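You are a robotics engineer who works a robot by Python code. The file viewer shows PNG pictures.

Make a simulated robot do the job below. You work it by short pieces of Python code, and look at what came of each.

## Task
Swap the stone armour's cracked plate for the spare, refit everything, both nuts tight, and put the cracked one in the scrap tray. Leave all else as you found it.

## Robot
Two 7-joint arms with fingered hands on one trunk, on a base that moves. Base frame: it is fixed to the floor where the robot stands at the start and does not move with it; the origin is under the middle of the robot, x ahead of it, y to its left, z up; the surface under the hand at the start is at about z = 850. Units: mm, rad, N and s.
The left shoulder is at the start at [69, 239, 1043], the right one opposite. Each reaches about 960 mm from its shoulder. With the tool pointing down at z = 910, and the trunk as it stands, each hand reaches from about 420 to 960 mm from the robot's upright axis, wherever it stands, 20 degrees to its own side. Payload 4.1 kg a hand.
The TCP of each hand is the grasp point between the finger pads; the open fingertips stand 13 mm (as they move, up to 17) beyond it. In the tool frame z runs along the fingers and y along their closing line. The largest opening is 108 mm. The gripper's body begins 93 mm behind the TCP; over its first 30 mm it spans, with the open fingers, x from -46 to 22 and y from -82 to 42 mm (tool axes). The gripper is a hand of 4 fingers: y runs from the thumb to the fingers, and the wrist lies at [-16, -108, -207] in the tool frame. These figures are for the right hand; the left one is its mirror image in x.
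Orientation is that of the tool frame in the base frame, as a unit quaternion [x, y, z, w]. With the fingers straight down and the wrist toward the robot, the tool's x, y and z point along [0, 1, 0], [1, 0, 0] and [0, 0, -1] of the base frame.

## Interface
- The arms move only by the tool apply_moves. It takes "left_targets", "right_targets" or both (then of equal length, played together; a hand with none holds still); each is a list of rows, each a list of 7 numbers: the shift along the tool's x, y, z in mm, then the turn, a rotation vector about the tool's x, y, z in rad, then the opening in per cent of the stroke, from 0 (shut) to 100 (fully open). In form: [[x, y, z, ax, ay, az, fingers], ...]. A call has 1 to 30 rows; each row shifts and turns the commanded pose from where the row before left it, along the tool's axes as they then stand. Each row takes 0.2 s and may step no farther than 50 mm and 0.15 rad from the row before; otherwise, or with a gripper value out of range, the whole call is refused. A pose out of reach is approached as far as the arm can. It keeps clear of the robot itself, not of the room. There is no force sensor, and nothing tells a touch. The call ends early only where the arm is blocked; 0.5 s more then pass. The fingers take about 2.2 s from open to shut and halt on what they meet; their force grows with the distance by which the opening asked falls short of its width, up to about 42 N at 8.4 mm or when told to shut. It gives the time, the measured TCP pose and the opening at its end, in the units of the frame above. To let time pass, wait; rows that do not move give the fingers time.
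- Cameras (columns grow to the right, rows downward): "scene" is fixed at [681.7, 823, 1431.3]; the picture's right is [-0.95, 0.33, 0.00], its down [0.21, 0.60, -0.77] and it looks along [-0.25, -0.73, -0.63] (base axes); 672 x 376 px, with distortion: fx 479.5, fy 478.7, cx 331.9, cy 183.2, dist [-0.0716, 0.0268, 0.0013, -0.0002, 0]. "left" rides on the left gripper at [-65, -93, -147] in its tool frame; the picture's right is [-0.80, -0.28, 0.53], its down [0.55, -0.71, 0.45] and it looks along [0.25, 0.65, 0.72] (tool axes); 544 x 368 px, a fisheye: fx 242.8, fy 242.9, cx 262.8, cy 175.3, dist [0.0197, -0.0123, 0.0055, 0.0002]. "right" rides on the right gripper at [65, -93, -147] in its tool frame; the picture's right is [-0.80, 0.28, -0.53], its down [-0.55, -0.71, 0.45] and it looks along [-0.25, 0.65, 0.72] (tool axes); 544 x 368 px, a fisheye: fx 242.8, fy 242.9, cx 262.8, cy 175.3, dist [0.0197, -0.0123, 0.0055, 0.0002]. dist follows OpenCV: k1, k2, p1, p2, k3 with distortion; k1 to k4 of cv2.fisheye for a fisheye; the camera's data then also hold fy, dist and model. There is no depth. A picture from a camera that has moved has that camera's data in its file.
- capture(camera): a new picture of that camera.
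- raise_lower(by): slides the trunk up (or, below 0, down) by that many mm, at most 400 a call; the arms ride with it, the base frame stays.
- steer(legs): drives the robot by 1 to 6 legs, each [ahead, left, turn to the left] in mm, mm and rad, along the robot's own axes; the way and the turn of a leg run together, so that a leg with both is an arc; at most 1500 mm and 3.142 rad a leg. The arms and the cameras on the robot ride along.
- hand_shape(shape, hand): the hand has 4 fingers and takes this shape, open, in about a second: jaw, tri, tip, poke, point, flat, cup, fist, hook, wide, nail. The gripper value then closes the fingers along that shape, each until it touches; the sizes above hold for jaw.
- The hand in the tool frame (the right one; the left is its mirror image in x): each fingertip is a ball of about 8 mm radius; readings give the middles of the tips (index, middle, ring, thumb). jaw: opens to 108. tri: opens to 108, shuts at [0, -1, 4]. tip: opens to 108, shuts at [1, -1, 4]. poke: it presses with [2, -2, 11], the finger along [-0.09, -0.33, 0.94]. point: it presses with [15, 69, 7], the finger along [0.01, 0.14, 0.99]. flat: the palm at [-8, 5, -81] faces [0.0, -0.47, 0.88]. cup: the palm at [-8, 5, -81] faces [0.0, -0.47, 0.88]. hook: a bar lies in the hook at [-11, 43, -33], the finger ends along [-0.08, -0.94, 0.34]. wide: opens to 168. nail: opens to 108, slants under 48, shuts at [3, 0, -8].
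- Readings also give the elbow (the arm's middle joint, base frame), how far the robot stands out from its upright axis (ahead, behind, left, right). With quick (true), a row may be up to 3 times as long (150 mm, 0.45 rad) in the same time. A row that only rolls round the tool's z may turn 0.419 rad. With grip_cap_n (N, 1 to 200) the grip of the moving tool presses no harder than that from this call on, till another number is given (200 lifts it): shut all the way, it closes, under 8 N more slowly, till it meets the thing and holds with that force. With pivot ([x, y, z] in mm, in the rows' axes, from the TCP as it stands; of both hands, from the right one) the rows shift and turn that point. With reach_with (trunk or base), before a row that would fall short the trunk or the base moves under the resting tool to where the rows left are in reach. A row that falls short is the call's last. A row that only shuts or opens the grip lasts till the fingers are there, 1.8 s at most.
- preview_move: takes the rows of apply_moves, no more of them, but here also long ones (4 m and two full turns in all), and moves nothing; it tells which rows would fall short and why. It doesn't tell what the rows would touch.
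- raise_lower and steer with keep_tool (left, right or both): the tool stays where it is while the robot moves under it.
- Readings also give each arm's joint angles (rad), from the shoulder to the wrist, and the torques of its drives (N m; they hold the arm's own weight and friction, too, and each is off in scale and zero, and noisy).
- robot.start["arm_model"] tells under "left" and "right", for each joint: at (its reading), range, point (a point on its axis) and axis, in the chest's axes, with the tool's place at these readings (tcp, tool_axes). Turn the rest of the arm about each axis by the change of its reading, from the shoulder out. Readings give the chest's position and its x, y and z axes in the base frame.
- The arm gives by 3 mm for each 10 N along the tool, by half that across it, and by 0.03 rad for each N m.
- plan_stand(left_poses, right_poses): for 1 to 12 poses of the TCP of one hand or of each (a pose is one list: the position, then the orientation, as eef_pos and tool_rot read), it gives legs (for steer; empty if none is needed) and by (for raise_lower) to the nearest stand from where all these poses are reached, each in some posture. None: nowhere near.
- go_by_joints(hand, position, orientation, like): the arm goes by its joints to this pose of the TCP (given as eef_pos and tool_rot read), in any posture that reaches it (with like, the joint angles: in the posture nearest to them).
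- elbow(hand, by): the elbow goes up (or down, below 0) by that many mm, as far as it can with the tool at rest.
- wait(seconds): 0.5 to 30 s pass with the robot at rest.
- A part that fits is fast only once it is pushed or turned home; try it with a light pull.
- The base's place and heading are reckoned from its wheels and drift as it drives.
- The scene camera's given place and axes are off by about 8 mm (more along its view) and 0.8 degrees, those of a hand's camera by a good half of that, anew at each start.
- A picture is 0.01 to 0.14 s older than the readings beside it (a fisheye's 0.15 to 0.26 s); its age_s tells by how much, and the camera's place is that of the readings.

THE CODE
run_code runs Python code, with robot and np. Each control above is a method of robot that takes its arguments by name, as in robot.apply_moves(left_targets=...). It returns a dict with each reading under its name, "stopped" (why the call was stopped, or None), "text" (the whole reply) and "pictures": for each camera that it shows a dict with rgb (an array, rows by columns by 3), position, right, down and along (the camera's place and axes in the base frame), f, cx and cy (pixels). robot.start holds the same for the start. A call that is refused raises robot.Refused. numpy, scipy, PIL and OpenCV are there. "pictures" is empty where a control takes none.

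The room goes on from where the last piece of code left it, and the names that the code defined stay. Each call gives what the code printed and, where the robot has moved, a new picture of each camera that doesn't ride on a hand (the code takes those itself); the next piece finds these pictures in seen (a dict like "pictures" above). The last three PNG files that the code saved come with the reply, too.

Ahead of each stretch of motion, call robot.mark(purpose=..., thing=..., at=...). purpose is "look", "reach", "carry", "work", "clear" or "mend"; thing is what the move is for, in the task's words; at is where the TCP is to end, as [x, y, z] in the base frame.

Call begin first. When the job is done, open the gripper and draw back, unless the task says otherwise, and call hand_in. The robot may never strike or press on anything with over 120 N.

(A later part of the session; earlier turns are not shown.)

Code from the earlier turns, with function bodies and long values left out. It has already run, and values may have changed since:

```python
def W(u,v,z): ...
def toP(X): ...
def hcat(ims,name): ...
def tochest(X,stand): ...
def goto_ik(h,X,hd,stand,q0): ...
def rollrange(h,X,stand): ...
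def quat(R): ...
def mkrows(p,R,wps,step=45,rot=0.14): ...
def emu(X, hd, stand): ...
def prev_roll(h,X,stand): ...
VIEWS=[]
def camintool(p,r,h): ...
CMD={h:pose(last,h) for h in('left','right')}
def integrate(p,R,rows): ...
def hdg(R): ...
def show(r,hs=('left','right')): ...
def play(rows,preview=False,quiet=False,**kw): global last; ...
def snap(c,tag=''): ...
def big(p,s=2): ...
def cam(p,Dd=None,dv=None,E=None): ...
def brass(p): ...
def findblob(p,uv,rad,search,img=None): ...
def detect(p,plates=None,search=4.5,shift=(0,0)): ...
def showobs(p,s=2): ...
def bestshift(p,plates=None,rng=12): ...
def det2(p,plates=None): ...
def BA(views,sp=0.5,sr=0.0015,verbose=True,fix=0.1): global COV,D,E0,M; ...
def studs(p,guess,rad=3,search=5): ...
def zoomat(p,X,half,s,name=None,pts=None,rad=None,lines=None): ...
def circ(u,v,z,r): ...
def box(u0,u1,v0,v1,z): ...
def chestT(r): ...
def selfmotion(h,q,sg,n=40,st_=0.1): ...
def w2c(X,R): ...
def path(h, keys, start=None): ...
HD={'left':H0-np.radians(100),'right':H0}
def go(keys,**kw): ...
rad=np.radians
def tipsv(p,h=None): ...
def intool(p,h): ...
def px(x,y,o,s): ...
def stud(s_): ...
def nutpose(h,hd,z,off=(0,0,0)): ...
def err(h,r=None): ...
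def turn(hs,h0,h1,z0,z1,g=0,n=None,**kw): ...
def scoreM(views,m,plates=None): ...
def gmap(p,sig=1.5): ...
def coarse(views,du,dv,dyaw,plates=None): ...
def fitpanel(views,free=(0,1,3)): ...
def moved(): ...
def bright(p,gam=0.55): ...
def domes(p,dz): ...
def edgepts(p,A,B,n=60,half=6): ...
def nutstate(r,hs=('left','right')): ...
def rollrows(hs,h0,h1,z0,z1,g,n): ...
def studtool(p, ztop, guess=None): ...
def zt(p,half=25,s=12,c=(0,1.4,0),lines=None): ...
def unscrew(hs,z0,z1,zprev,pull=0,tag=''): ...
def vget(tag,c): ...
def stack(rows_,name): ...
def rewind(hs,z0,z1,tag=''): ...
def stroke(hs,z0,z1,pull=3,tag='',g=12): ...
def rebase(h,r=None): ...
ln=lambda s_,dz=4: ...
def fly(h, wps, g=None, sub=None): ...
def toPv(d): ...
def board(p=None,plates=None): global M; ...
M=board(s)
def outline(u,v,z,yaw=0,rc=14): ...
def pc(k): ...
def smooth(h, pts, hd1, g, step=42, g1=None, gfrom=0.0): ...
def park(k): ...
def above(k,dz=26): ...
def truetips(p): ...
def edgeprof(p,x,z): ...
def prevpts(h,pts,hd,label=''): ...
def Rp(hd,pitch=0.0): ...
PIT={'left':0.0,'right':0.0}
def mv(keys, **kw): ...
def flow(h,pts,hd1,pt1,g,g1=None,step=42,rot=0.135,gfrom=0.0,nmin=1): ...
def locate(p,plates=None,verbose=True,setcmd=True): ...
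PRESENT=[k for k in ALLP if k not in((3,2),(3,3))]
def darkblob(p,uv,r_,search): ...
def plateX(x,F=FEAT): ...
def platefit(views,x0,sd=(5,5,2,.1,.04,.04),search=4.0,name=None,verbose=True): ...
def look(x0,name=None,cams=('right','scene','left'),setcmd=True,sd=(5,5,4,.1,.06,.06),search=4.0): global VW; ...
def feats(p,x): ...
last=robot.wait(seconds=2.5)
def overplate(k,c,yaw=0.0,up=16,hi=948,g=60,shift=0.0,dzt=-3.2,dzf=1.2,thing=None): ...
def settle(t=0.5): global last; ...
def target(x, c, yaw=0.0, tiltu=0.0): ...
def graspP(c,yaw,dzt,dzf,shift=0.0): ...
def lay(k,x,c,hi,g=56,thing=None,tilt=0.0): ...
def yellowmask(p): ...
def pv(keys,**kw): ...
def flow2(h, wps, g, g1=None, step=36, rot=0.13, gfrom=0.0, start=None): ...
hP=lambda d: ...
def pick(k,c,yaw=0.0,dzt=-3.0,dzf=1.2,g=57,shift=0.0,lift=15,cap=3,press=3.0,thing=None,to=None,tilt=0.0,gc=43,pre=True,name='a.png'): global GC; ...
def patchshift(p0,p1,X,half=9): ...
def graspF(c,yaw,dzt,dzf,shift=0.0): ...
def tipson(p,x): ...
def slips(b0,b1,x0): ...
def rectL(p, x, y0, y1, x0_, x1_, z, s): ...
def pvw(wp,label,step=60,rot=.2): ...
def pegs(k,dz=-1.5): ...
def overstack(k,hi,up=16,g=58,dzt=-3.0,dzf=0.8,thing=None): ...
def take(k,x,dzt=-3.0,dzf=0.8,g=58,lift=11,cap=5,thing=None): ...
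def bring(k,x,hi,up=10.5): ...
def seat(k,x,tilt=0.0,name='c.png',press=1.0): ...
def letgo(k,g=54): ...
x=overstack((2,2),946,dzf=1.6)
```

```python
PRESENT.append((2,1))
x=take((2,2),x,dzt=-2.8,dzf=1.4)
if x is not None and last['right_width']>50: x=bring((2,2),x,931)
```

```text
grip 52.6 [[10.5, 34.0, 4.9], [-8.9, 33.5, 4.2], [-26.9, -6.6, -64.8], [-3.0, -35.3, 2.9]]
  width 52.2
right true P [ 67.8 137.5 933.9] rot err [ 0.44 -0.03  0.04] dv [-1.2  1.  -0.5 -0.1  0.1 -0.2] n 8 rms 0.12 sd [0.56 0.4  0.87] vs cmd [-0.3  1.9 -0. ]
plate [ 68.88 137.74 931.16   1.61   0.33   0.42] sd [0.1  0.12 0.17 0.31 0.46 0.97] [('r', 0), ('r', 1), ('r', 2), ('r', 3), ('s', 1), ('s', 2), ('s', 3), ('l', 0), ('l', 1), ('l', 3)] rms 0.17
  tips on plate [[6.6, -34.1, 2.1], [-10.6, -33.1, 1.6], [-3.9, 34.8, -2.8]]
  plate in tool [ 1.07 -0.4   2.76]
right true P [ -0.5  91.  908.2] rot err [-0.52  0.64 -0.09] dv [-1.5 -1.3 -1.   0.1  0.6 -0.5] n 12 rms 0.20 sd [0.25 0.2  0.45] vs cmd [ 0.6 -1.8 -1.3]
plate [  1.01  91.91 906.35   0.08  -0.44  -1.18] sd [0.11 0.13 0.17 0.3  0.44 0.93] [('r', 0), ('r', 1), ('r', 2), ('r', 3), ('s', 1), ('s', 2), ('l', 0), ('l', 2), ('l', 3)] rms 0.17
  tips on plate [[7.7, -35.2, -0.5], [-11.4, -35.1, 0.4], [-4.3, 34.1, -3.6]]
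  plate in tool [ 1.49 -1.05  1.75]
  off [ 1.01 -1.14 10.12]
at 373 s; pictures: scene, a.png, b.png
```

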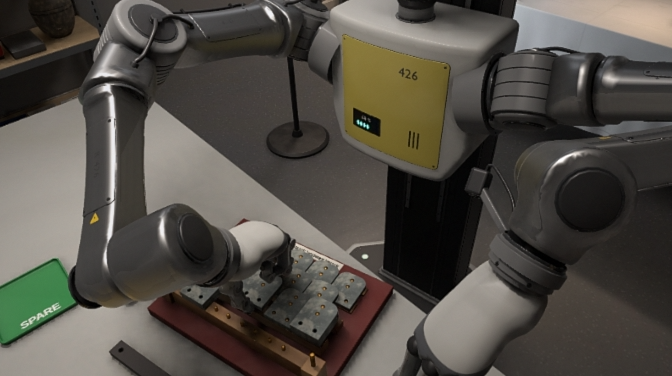

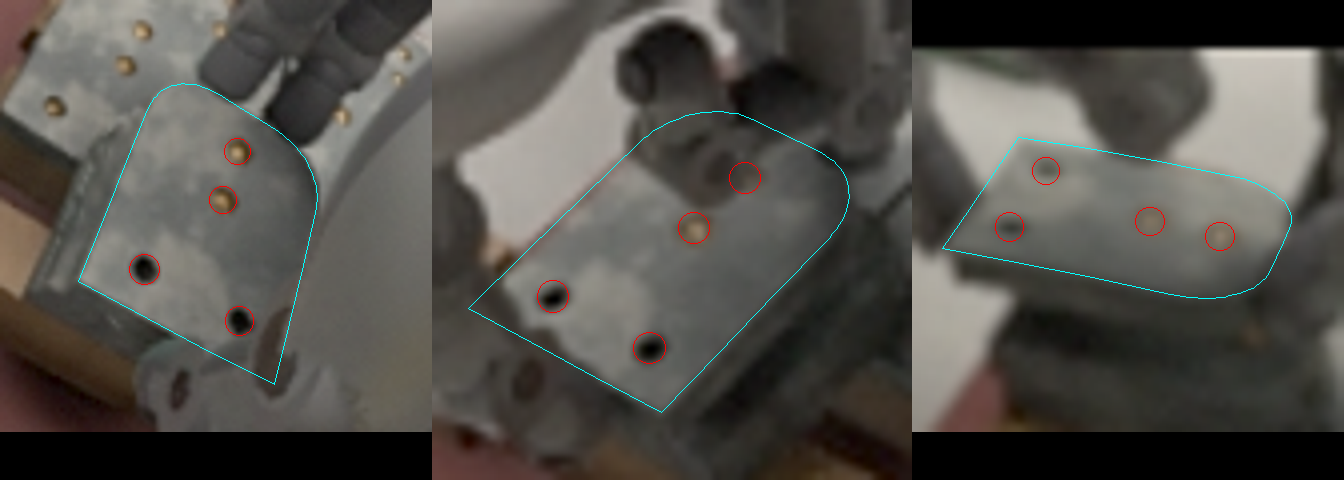

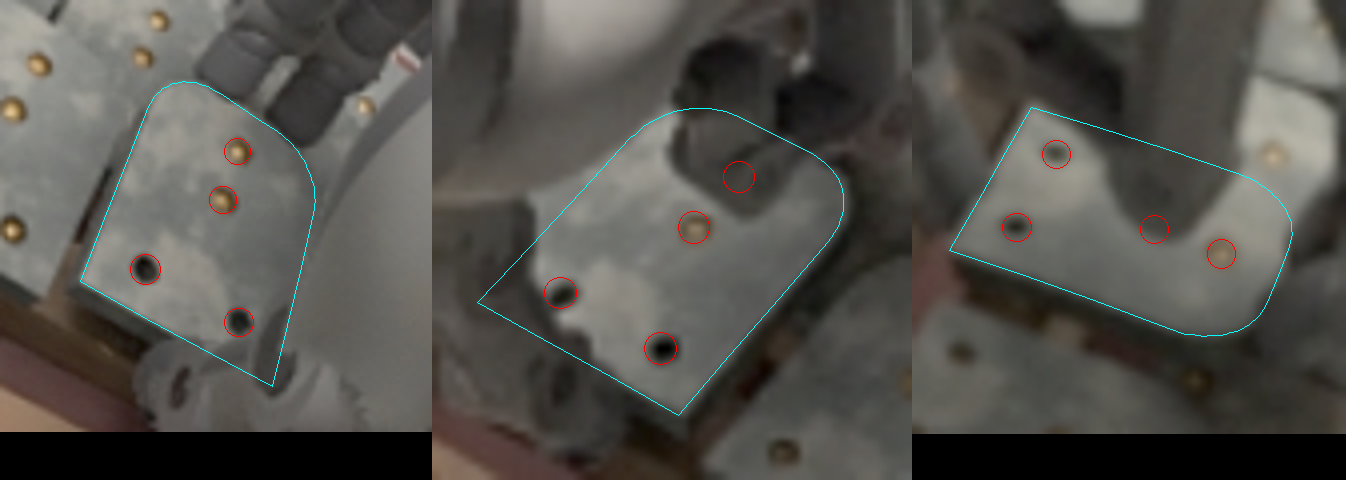

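```python
x=seat((2,2),x,tilt=rad(-0.8))
```

```text
right true P [ -1.5  92.6 906.7] rot err [ 0.22 -0.32  0.02] dv [-1.3 -0.3 -1.   0.1  0.7 -0.4] n 12 rms 0.20 sd [0.25 0.21 0.46] vs cmd [-0.1  0.4 -1. ]
plate [ -0.09  93.54 904.85   0.01  -0.68  -1.25] sd [0.11 0.14 0.19 0.31 0.45 0.93] [('r', 0), ('r', 1), ('r', 2), ('r', 3), ('s', 1), ('s', 2), ('l', 0), ('l', 2)] rms 0.17
  tips on plate [[7.8, -35.3, -0.4], [-11.3, -35.1, 0.2], [-4.3, 34.1, -3.7]]
  plate in tool [ 1.43 -1.09  1.75]
  off [-0.09  0.49  8.61]
right true P [ -1.3  91.4 897.8] rot err [-0.14  0.01  0.05] dv [-0.3 -0.9 -0.9  0.1  0.6 -0.5] n 14 rms 0.19 sd [0.19 0.17 0.35] vs cmd [ 0.2 -0.7  0.3]
plate [ -0.12  92.44 896.1   -0.02   0.41  -0.17] sd [0.12 0.15 0.21 0.35 0.49 0.97] [('r', 0), ('r', 1), ('r', 2), ('r', 3), ('s', 1), ('s', 2), ('l', 0), ('l', 2)] rms 0.19
  tips on plate [[7.7, -34.8, 1.2], [-11.7, -33.6, 0.8], [-4.0, 33.9, -4.7]]
  plate in tool [ 1.16 -1.15  1.56]
  off [-0.12 -0.62 -0.14]
at 376 s; pictures: scene, b.png, c.png
```

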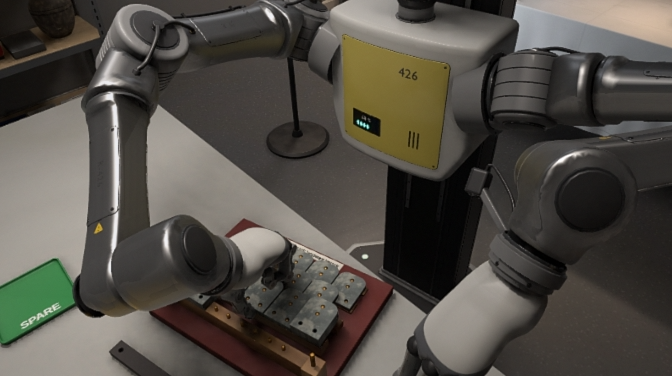

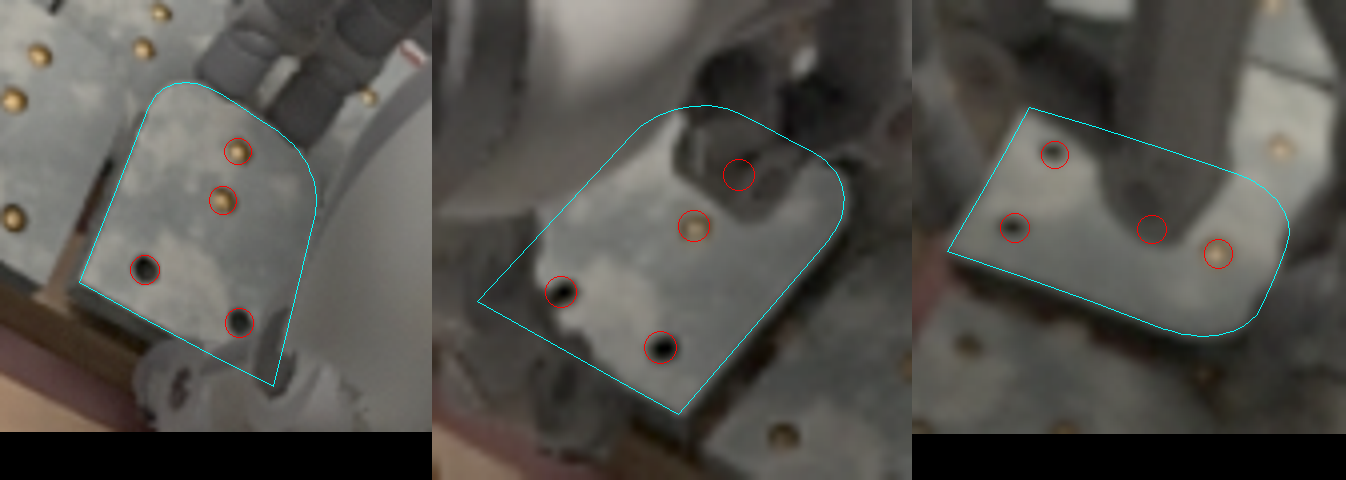

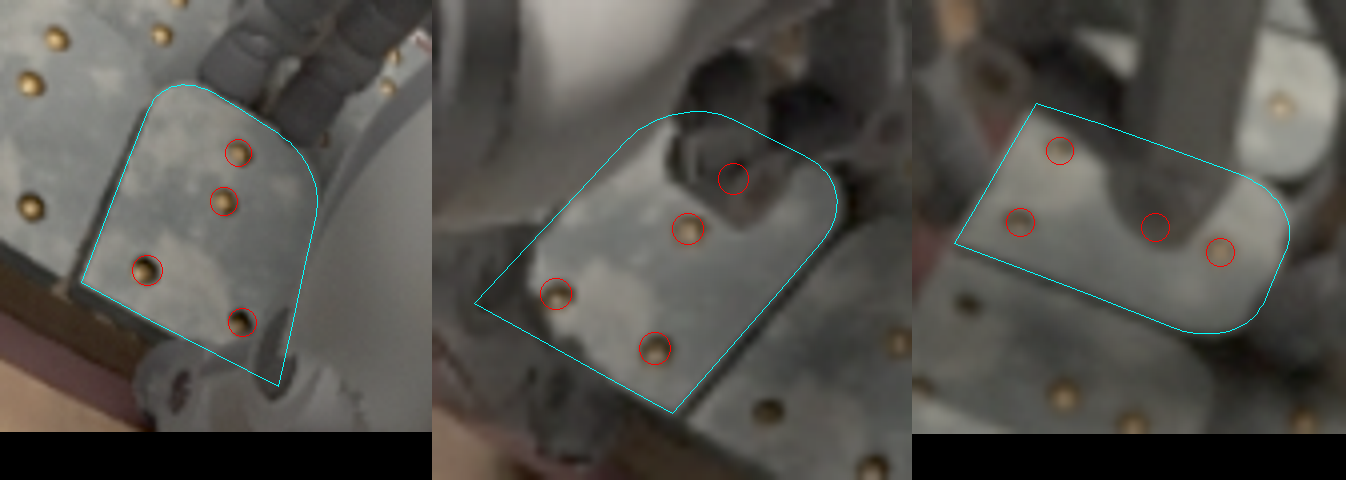

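```python
letgo((2,2))
x=overstack((3,1),937,dzf=1.4)
print('seat check'); xs_=platefit(VW,[*pc((2,2)),0,0],name='b.png'); print(pc((2,2)))
```

```text
right true P [-93.9  97.6 934. ] rot err [ 0.39  0.08 -0.3 ] dv [ 2.  -0.2  1.5  0.4  0.4 -0.4] n 22 rms 0.18 sd [0.24 0.14 0.32] vs cmd [0.6 1.2 2.8]
plate [-93.84  96.42 912.25   0.43   0.7    0.39] sd [0.09 0.12 0.17 0.29 0.48 1.09] [('r', 0), ('r', 1), ('r', 2), ('r', 3), ('s', 0), ('s', 1), ('s', 2), ('l', 0), ('l', 2)] rms 0.12
  tips on plate [[8.6, -36.4, 21.1], [-11.2, -38.0, 21.2], [-4.1, 40.6, 15.6]]
  plate in tool [ 0.11 -0.4  21.76]
seat check
plate [ -0.06  92.87 896.85  -0.01   1.66   0.6 ] sd [0.21 0.77 1.31 0.34 0.84 1.23] [('r', 0), ('r', 1), ('r', 2), ('r', 3)] rms 0.07
[  0.    93.05 896.24]
at 379 s; pictures: scene, a.png, b.png
```

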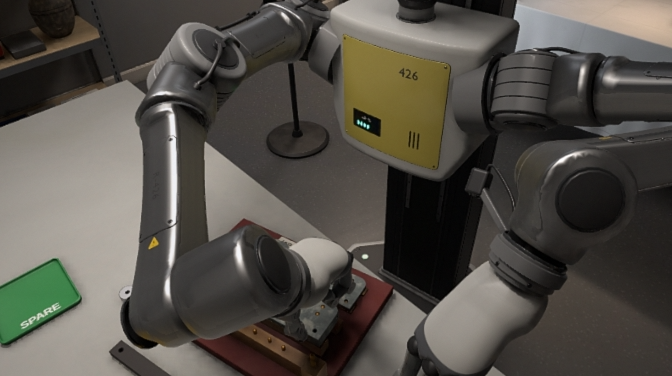

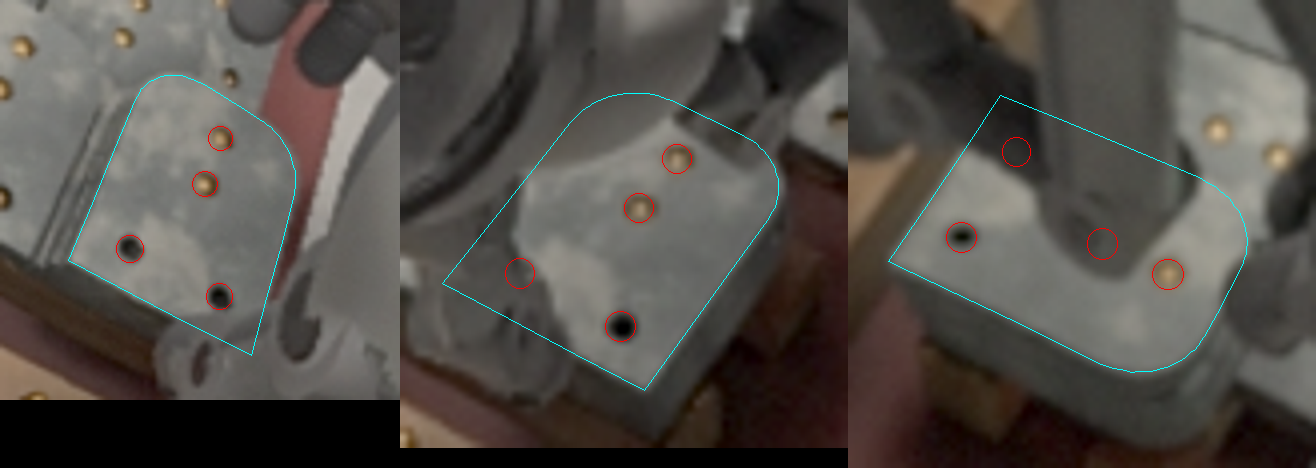

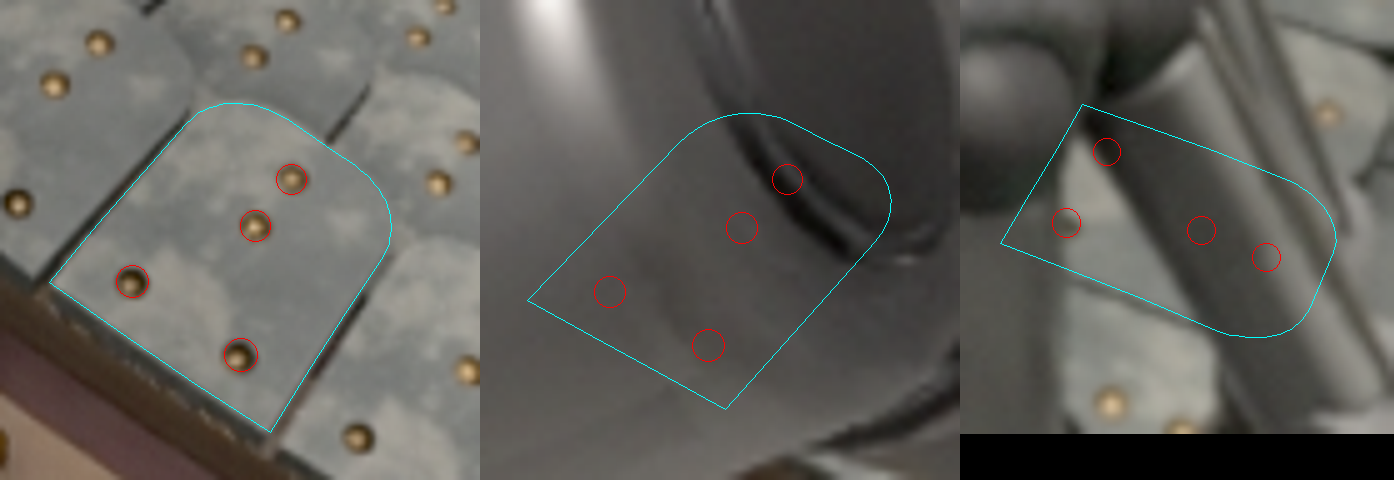

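```python
PRESENT.append((2,2))
x=take((3,1),x,dzt=-2.6,dzf=1.4,lift=13)
if x is not None and last['right_width']>50: x=bring((3,1),x,925)
```

```text
grip 52.6 [[9.8, 34.1, 4.3], [-10.1, 34.0, 3.9], [-26.8, -6.9, -63.0], [-2.8, -33.9, 3.4]]
  width 52.4
right true P [-94.8  96.5 927.1] rot err [ 0.02  0.08 -0.24] dv [ 1.   1.3  0.9  0.4  0.4 -0.5] n 24 rms 0.18 sd [0.21 0.12 0.31] vs cmd [-0.6 -0.1 -1.2]
plate [-93.92  95.83 926.02   0.77   0.01   1.27] sd [0.12 0.18 0.23 0.33 0.62 1.51] [('r', 0), ('r', 1), ('r', 3), ('s', 2), ('l', 0)] rms 0.15
  tips on plate [[8.6, -33.7, -0.5], [-11.3, -33.4, -0.5], [-3.2, 34.3, -4.9]]
  plate in tool [0.86 0.64 1.1 ]
right true P [-23.8 132.4 915. ] rot err [-0.25 -0.04  0.18] dv [-0.7 -1.2 -0.7  0.1  0.4 -0.6] n 18 rms 0.16 sd [0.2  0.18 0.33] vs cmd [ 0.   0.6 -0.8]
plate [-22.61 132.17 914.8    0.25  -0.22   0.86] sd [0.14 0.18 0.22 0.34 0.51 1.42] [('r', 0), ('r', 1), ('r', 3), ('s', 1), ('s', 2), ('l', 0), ('l', 2)] rms 0.21
  tips on plate [[8.3, -34.2, -1.4], [-11.6, -33.9, -1.3], [-3.5, 33.8, -5.8]]
  plate in tool [1.17 0.16 0.24]
  off [ 0.36  1.14 10.52]
at 385 s; pictures: scene, a.png, b.png
```

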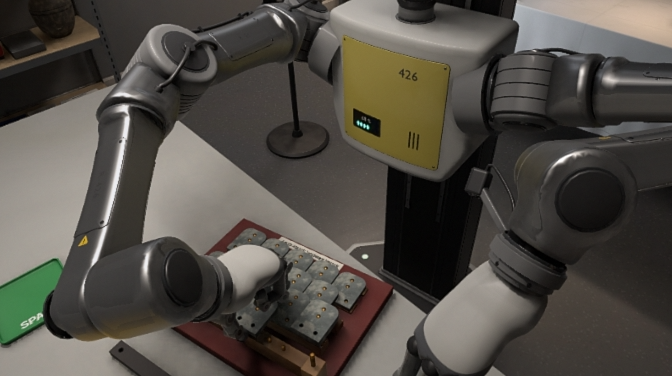

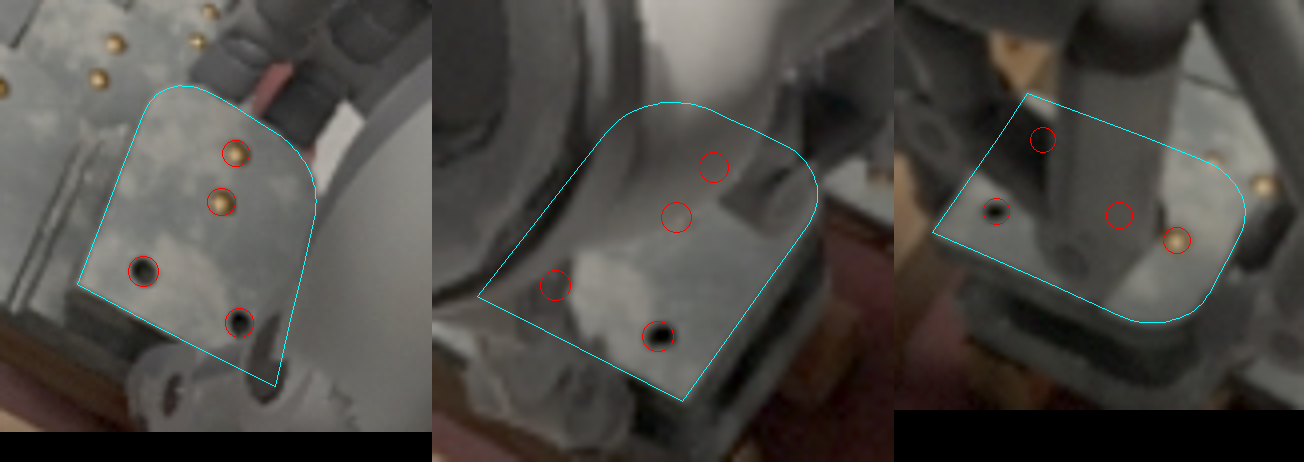

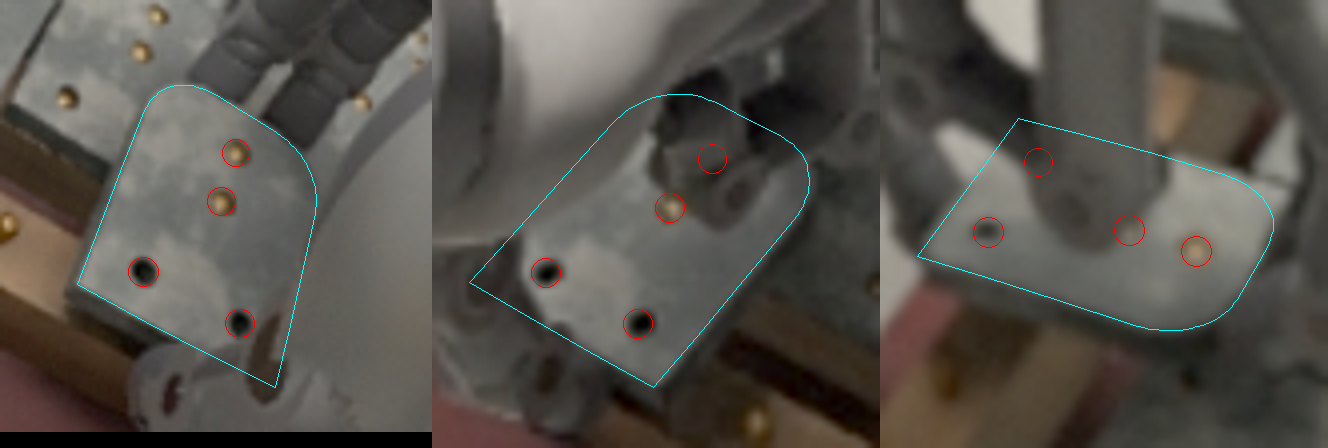

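```python
x=seat((3,1),x,tilt=rad(-1.8))
```

```text
right true P [-24.  131.5 913.7] rot err [ 0.04 -0.06  0.29] dv [-0.7 -1.9 -0.7  0.1  0.5 -0.6] n 18 rms 0.18 sd [0.22 0.19 0.33] vs cmd [ 0.1  0.3 -0.8]
plate [-22.78 131.56 913.7    0.29  -2.09   0.22] sd [0.11 0.15 0.16 0.34 0.48 1.22] [('r', 0), ('r', 1), ('r', 3), ('s', 1), ('s', 2), ('s', 3), ('l', 0), ('l', 1), ('l', 2)] rms 0.23
  tips on plate [[8.2, -34.4, -1.8], [-11.7, -34.1, -1.5], [-3.6, 33.6, -5.7]]
  plate in tool [ 1.21 -0.03  0.04]
  off [0.18 0.53 9.41]
right true P [-25.  130.1 905.6] rot err [-0.23 -0.11 -0.24] dv [ 0.3 -0.8  0.6  0.   0.5 -0.6] n 18 rms 0.18 sd [0.22 0.18 0.32] vs cmd [-0.8 -0.9  1.5]
plate [-23.54 130.45 908.82  -0.44   4.5   -0.55] sd [0.11 0.15 0.17 0.34 0.45 1.11] [('r', 0), ('r', 1), ('r', 3), ('s', 2), ('s', 3), ('l', 0), ('l', 2)] rms 0.16
  tips on plate [[7.7, -33.7, -2.1], [-11.8, -34.6, -0.7], [-4.0, 32.2, -12.7]]
  plate in tool [ 1.44  0.01 -3.23]
  off [-0.57 -0.57  4.54]
at 388 s; pictures: scene, b.png, c.png
```

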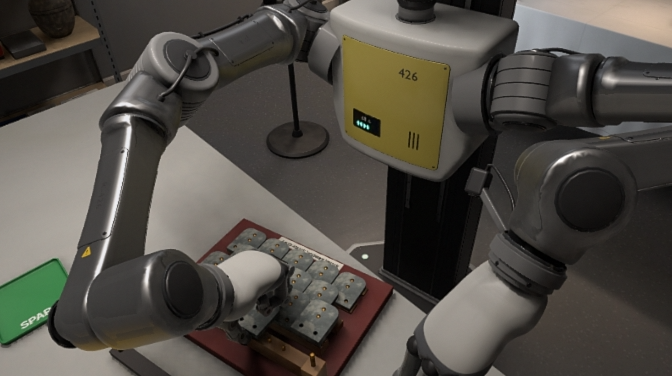

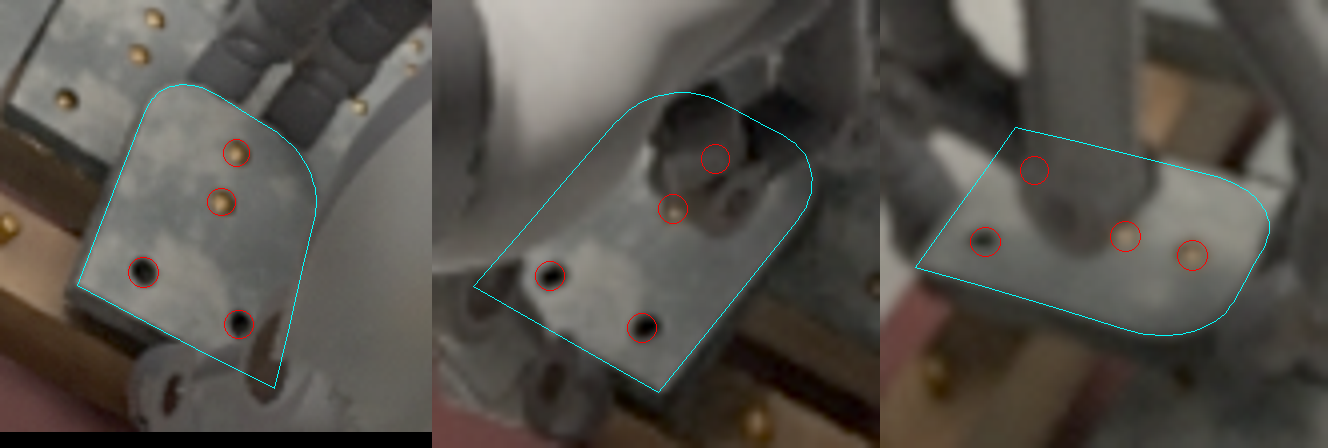

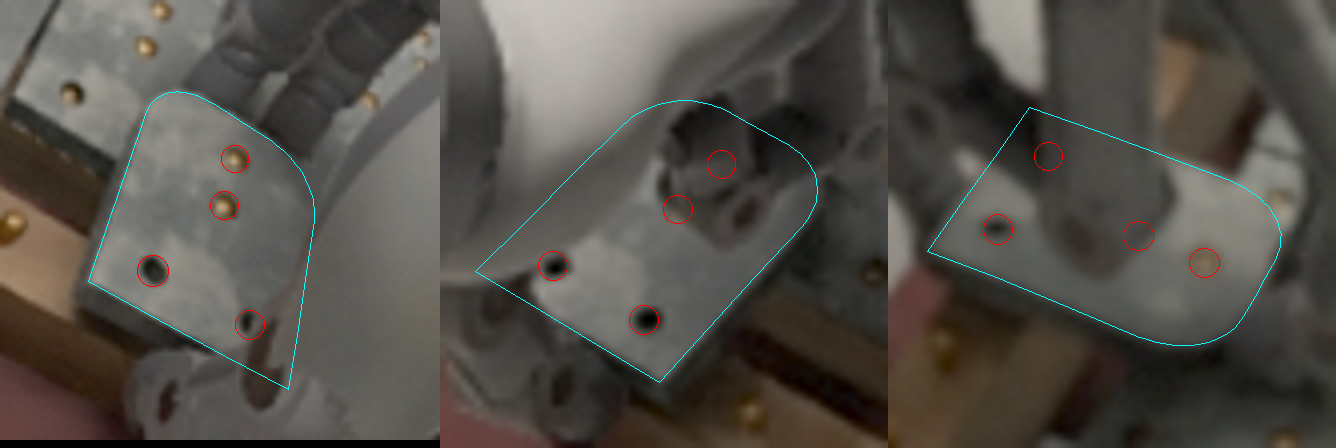

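```python
letgo((3,1),g=55); settle()
x=look([*pc((3,1)),0,0],'a.png',search=5)
if x is None: x=look([*(pc((3,1))+[0,0,4]),0,.12],'a.png',search=5)
print((x[:3]-pc((3,1))).round(2))
```

```text
right true P [-25.1 129.6 904.8] rot err [-0.38 -0.11 -0.16] dv [-0.6 -0.4 -0.   0.1  0.4 -0.4] n 18 rms 0.19 sd [0.2  0.18 0.31] vs cmd [-0.1 -0.5 -0.8]
plate [-23.39 130.68 907.45  -0.87   8.16  -0.48] sd [0.12 0.16 0.18 0.36 0.45 1.09] [('r', 0), ('r', 1), ('r', 3), ('s', 2), ('s', 3), ('l', 0), ('l', 2)] rms 0.20
  tips on plate [[8.5, -37.7, 2.6], [-11.6, -39.8, 3.4], [-5.4, 34.5, -15.1]]
  plate in tool [ 1.7  -0.77 -2.75]
[-0.43 -0.35  3.17]
at 390 s; pictures: scene, a.png
```

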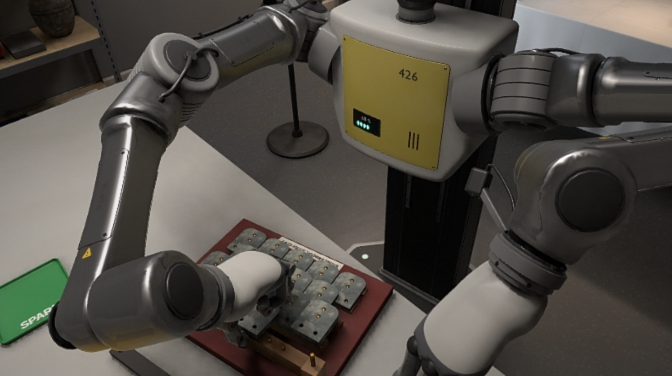

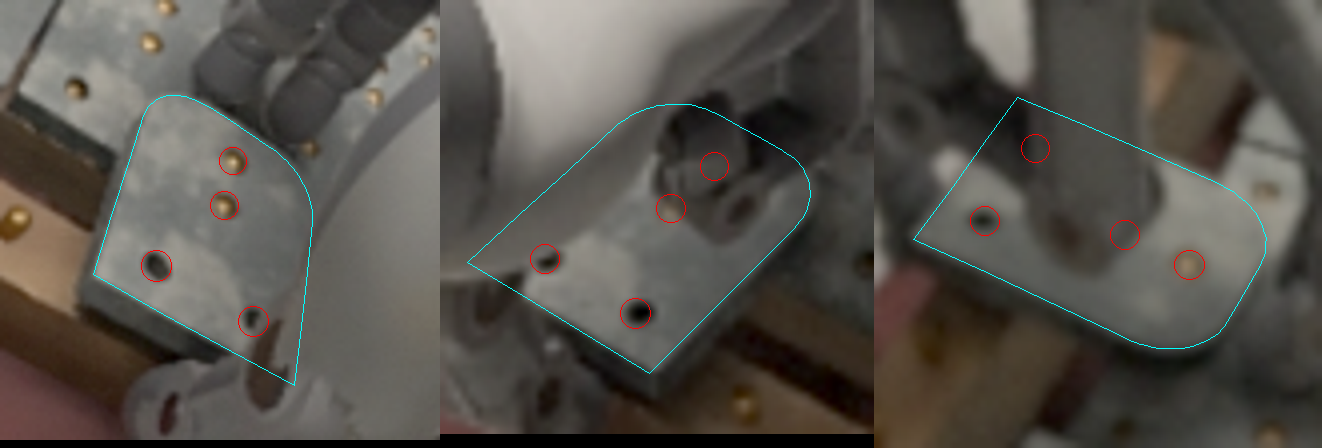

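```python
r=play({'right':[[0,0,0,0,0,0,63]]},quiet=True); settle()
x=look([*(pc((3,1))+[0,0,1.5]),0,.06],'a.png',search=6,sd=(5,5,4,.1,.1,.06))
print((x[:3]-pc((3,1))).round(2))
```

```text
right true P [-25.1 129.8 905.1] rot err [-0.4  -0.04 -0.16] dv [-0.4 -0.3  0.2  0.1  0.5 -0.5] n 20 rms 0.18 sd [0.19 0.17 0.27] vs cmd [0.  0.2 0.3]
plate [-23.39 130.6  907.51  -0.82   8.12  -0.61] sd [0.11 0.17 0.22 0.35 0.53 1.27] [('r', 0), ('r', 1), ('r', 3), ('s', 1), ('s', 2), ('s', 3), ('l', 0)] rms 0.21
  tips on plate [[7.7, -42.3, 3.8], [-10.3, -43.4, 5.3], [-6.0, 37.9, -15.4]]
  plate in tool [ 1.67 -0.53 -2.5 ]
[-0.43 -0.43  3.23]
at 391 s; pictures: scene, a.png
```

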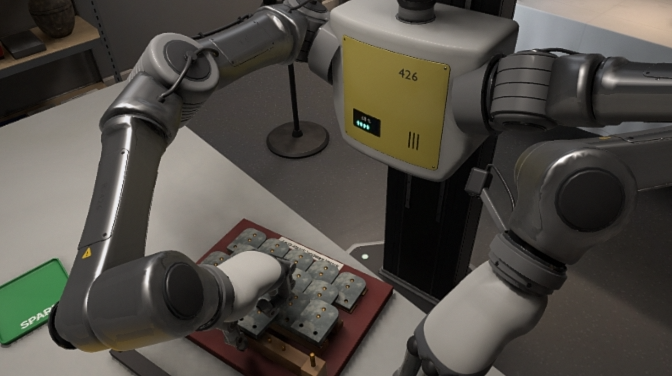

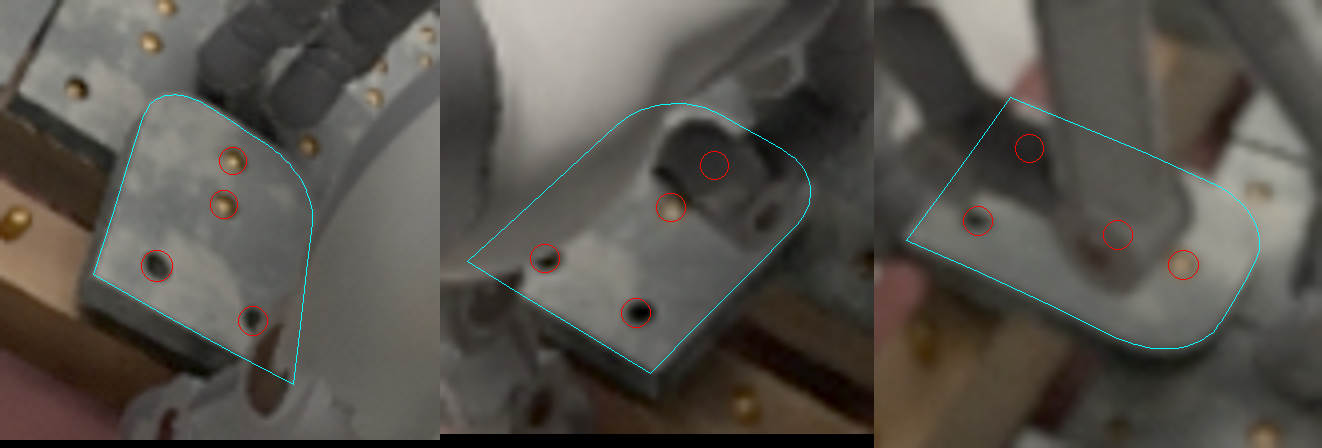

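```python
VWnow=list(VW); xnow=x.copy()
for i in range(136,200):
    p=VIEWS[i]; print(i,p['cam'],p['tag'],p['rd']['time'],p.get('dv') is not None, end=' | ')
print()
ims=[zoomat(bright(p,.6),W(*(pc((3,1))+[0,19,-3])),h,s_,pts=pegs((3,1),-2),rad=2.0) for p,h,s_ in ((VWnow[0],36,9),(VWnow[1],20,16),(VWnow[2],22,15))]
hcat(ims,'a.png')
```

```text
136 left bar7 192.9 True | 137 right bar7 192.9 True | 138 scene bar7 192.9 False | 139 left bardown 197.3 False | 140 right bardown 197.3 False | 141 left p0 199.4 True | 142 right p0 199.4 True | 143 scene p0 199.4 False | 144 right p1 200.8 True | 145 right p2 202.9 True | 146 left p2 202.9 True | 147 scene p2 202.9 False | 148 right p3 204.4 True | 149 left p3 204.4 True | 150 scene p3 204.4 False | 151 right down 207.4 False | 152 right parked 208.5 True | 153 right above 211.2 True | 154 scene x 211.2 False | 155 left drop 211.2 True | 156 left nail56 213.8 False | 157 right nail56 213.8 False | 158 scene nail56 213.8 False | 159 right d0 217.8 True | 160 scene d0 217.8 False | 161 left d0 217.8 True | 162 right look 220.2 True | 163 scene look 220.2 False | 164 left look 220.2 True | 165 right look 221.4 True | 166 scene look 221.4 False | 167 left look 221.4 True | 168 right look 223.1 True | 169 scene look 223.1 False | 170 left look 223.1 True | 171 right look 225.8 True | 172 scene look 225.8 False | 173 left look 225.8 True | 174 right look 226.7 True | 175 scene look 226.7 False | 176 left look 226.7 True | 177 right look 229.2 True | 178 scene look 229.2 False | 179 left look 229.2 True | 180 right look 231.6 True | 181 scene look 231.6 False | 182 left look 231.6 True | 183 right o30 233.9 True | 184 scene o30 233.9 False | 185 right grip 236.2 True | 186 right look 237.8 True | 187 scene look 237.8 False | 188 left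 look 237.8 True | 189 right look 240.4 True | 190 scene look 240.4 False | 191 left look 240.4 True | 192 right o31 242.0 True | 193 right grip 244.5 True | 194 right look 246.2 True | 195 scene look 246.2 False | 196 left look 246.2 True | 197 right grip 250.1 True | 198 right look 252.1 True | 199 scene look 252.1 False |
at 391 s; pictures: a.png
```

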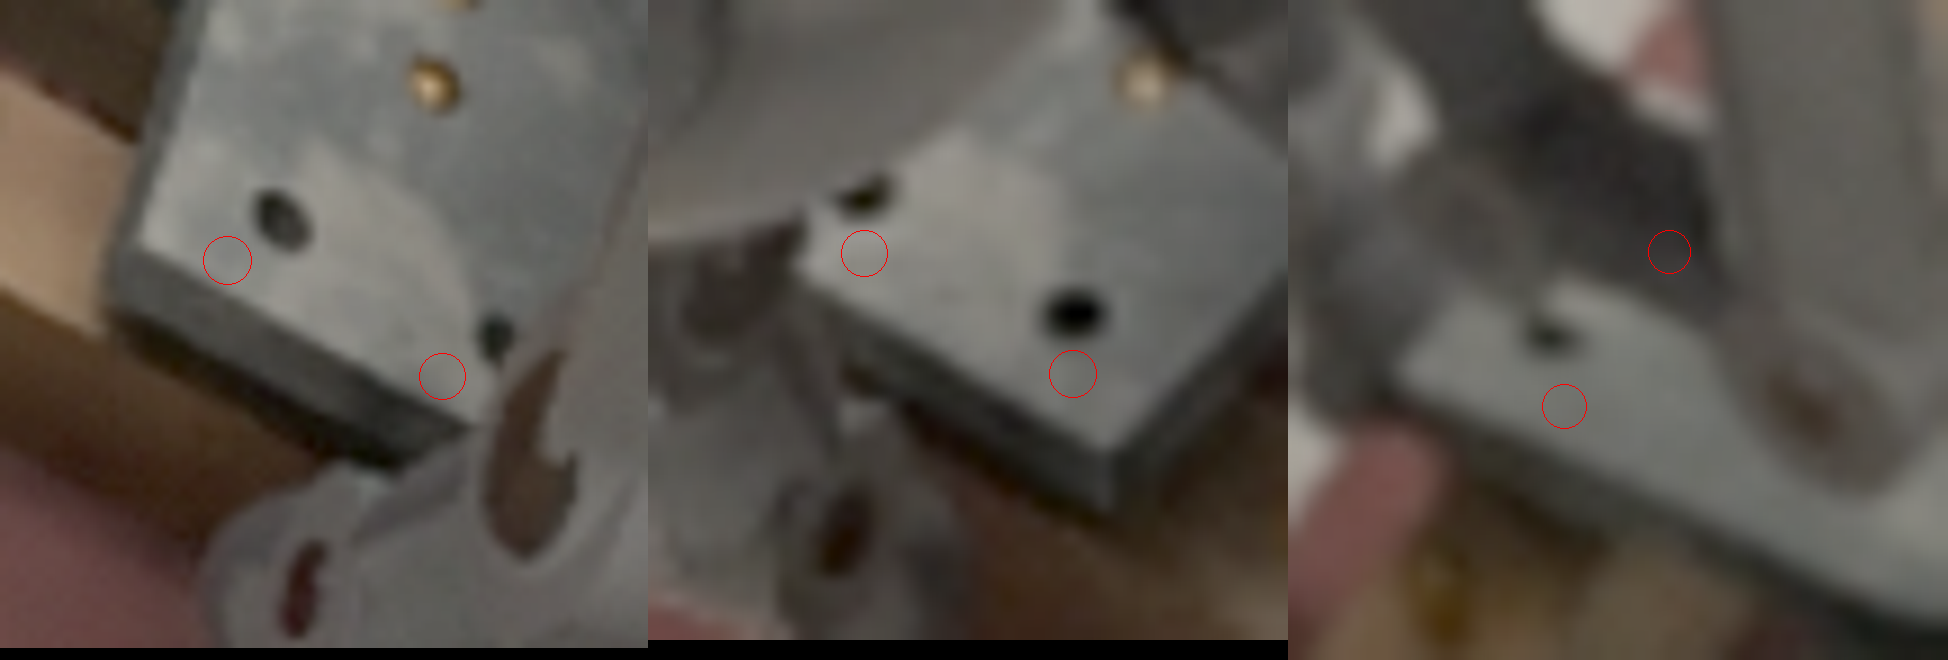

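```python
for k,ids in [((3,1),(192,190,191)),((3,1),(189,190,191)),((3,1),(183,184,182)),((3,1),(180,181,182)),((3,0),(183,184,182)),((3,0),(180,181,182)),((3,2),(142,143,141)),((3,2),(144,143,146))]:
    xx=platefit([VIEWS[i] for i in ids],[*pc(k),0,0],verbose=False); print(k,ids,None if xx is None else np.r_[xx[:3]-pc(k),np.degrees(xx[3:])].round(2))
# bare pegs: scene and right views
cand=[(i,p) for i,p in enumerate(VIEWS) if p['cam']=='right' and p.get('tool') is not None and i>200]
print([(i,p['tag'],toP(p['tool'][0]).round().tolist()) for i,p in cand])
```

```text
(3, 1) (192, 190, 191) [ 0.17 -0.04  0.26  0.32  2.07  2.11]
(3, 1) (189, 190, 191) [0.15 0.36 1.01 0.28 1.88 0.14]
(3, 1) (183, 184, 182) [ 0.22 -0.14  0.1   0.41  1.62  0.05]
(3, 1) (180, 181, 182) [ 0.28 -0.15  0.09  0.37  1.7  -1.07]
(3, 0) (183, 184, 182) [-0.11 -0.    0.12  0.26  1.33  0.7 ]
(3, 0) (180, 181, 182) [ 0.1  -0.07 -0.03  0.01  0.91  0.5 ]
(3, 2) (142, 143, 141) [-0.25 -0.09  0.25  0.46  1.54  0.31]
(3, 2) (144, 143, 146) [-0.22 -0.15  0.29  0.1   1.68 -0.13]
[(201, 'look', [-95.0, 96.0, 914.0]), (204, 'o22', [0.0, 91.0, 918.0]), (207, 'now', [0.0, 91.0, 918.0]), (209, 'grip', [-1.0, 93.0, 899.0]), (210, 'look', [-1.0, 93.0, 912.0]), (213, 'look', [66.0, 136.0, 923.0]), (216, 'over', [-46.0, 91.0, 918.0]), (218, 'grip', [-47.0, 93.0, 900.0]), (219, 'look', [-46.0, 93.0, 917.0]), (222, 'grip', [-46.0, 87.0, 902.0]), (223, 'look', [-46.0, 87.0, 916.0]), (226, 'look', [-97.0, 100.0, 922.0]), (229, 'over', [-21.0, 53.0, 910.0]), (231, 'grip', [-24.0, 54.0, 890.0]), (232, 'look', [-25.0, 54.0, 906.0]), (235, 'grip', [-23.0, 55.0, 891.0]), (238, 'look', [-23.0, 55.0, 907.0]), (241, 'grip', [-22.0, 56.0, 891.0]), (243, 'up', [-22.0, 56.0, 893.0]), (245, 'up', [-23.0, 56.0, 908.0]), (268, 'look',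 [-24.0, 56.0, 911.0]), (271, 'look', [-23.0, 55.0, 901.0]), (274, 'look', [-23.0, 55.0, 890.0]), (277, 'look', [-95.0, 100.0, 940.0]), (280, 'look', [-97.0, 99.0, 932.0]), (283, 'look', [-45.0, 93.0, 907.0]), (286, 'look', [-47.0, 94.0, 906.0]), (289, 'look', [-47.0, 94.0, 898.0]), (292, 'look', [66.0, 136.0, 941.0]), (295, 'look', [68.0, 138.0, 934.0]), (298, 'look', [-0.0, 91.0, 908.0]), (301, 'look', [-2.0, 93.0, 907.0]), (304, 'look', [-1.0, 91.0, 898.0]), (307, 'look', [-94.0, 98.0, 934.0]), (310, 'look', [-95.0, 97.0, 927.0]), (313, 'look', [-24.0, 132.0, 915.0]), (316, 'look', [-24.0, 132.0, 914.0]), (319, 'look', [-25.0, 130.0, 906.0]), (322, 'look', [-25.0, 130.0, 905.0]), (325, 'look', [-25.0, 130.0, 905.0])]
at 391 s; pictures: none, as the robot has not moved
```

```python
h_,p_=HD['right'],PIT['right']; print(np.degrees(h_-M[3]),p_)
robot.mark(purpose='mend',thing='plate 2 of row 4',at=W(-21,129.5,919).tolist())
r=mv({'right':[(W(-24.5,131,916),h_,p_,63,1),(W(-23,131,929.5),h_,p_,60,1),(W(-21,130.5,930.5),h_,p_,44,3),(W(-21,130,922.5),h_,p_,44,3)]}); settle()
x=look([*(pc((3,1))+[0,0,1.0]),0,.05],'a.png',search=6,sd=(5,5,4,.1,.1,.06))
print((x[:3]-pc((3,1))).round(2))
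```

```text
-180.66982587141118 -0.10102305090956701
t=394.4 right: P[-20.9 130.5 922.3] hd -180.2 err [ 0.4  0.3 -0.2] [ 0.02 -0.36  0.48] w 44.8 elbow [ 701.  185. 1152.] q [1.881, 0.223, -1.939, 0.768, -0.415, 1.927, 0.667] stop None
    tips [[9.2, 31.1, 4.5], [-10.2, 30.4, 4.1]] [-3.0, -31.9, 3.2] tau [30.34, 9.84, 5.97, -1.91, 1.47, 0.95, 0.14]
right true P [-20.5 129.6 922.6] rot err [-0.05  0.09 -0.2 ] dv [-0.4 -0.9 -0.   0.   0.5 -0.6] n 16 rms 0.16 sd [0.3  0.2  0.41] vs cmd [ 0.5 -0.4  0.1]
plate [-22.45 131.49 904.15  -1.82   1.55  -0.17] sd [0.11 0.12 0.17 0.35 0.6  1.45] [('r', 0), ('r', 1), ('r', 3), ('s', 1), ('s', 2), ('l', 0), ('l', 1), ('l', 2), ('l', 3)] rms 0.29
  tips on plate [[11.8, -32.6, 17.9], [-7.6, -32.1, 18.3], [-1.5, 29.9, 11.2]]
  plate in tool [-1.98 -3.69 18.14]
[ 0.52  0.46 -0.13]
at 395 s; pictures: scene, a.png
```

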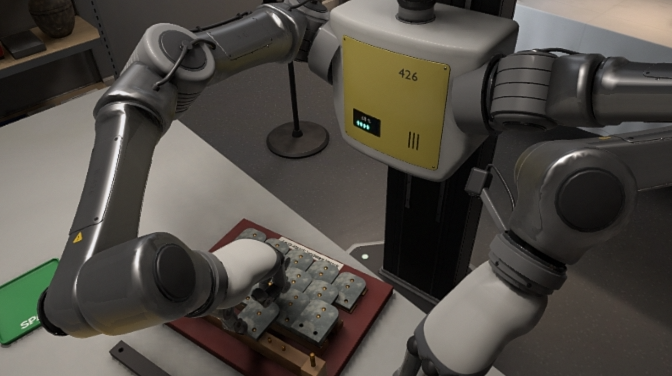

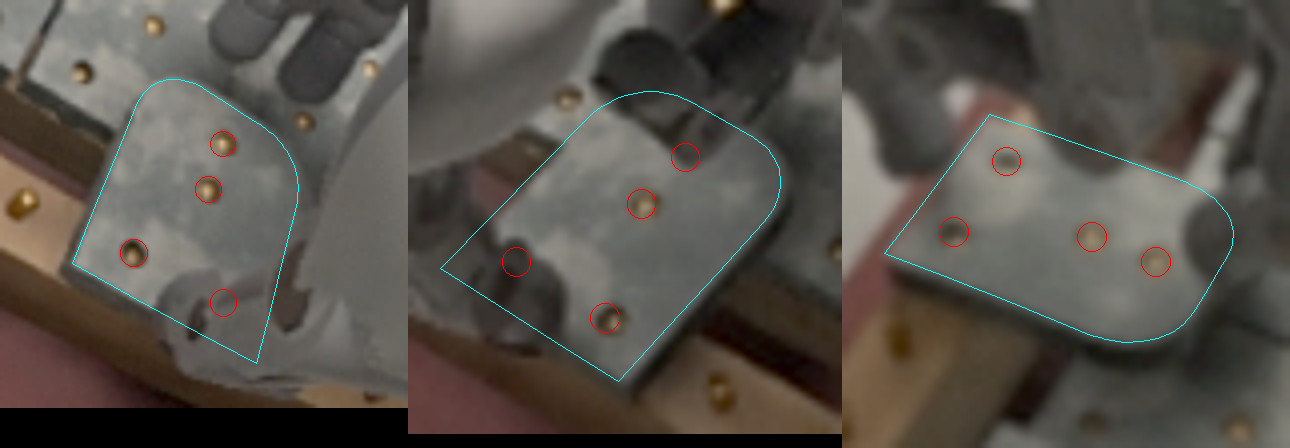

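```python
x=overstack((3,0),930,dzt=-2.6,dzf=1.4,g=57)
print('seat check'); xs_=platefit(VW,[*pc((3,1)),0,0],name='b.png'); print((xs_[:3]-pc((3,1))).round(2))
```

```text
right true P [-95.2  95.5 924.6] rot err [0.51 0.04 0.03] dv [ 0.8 -0.2  2.3  0.3  0.4 -0.6] n 24 rms 0.18 sd [0.19 0.12 0.3 ] vs cmd [-0.9  0.5  1.2]
plate [-93.53  94.63 903.99  -0.52   0.54   1.19] sd [0.09 0.12 0.18 0.27 0.48 1.05] [('r', 0), ('r', 1), ('r', 2), ('r', 3), ('s', 0), ('s', 1), ('s', 2), ('l', 0), ('l', 2)] rms 0.11
  tips on plate [[7.3, -37.0, 18.2], [-12.5, -37.9, 19.7], [-6.7, 39.2, 13.8]]
  plate in tool [ 1.74 -0.51 20.64]
seat check
plate [-22.42 131.2  903.73  -1.69   0.44  -1.  ] sd [0.09 0.29 0.71 0.3  0.81 1.66] [('r', 0), ('r', 1), ('r', 2), ('r', 3), ('s', 2)] rms 0.21
[ 0.54  0.17 -0.56]
at 396 s; pictures: scene, a.png, b.png
```

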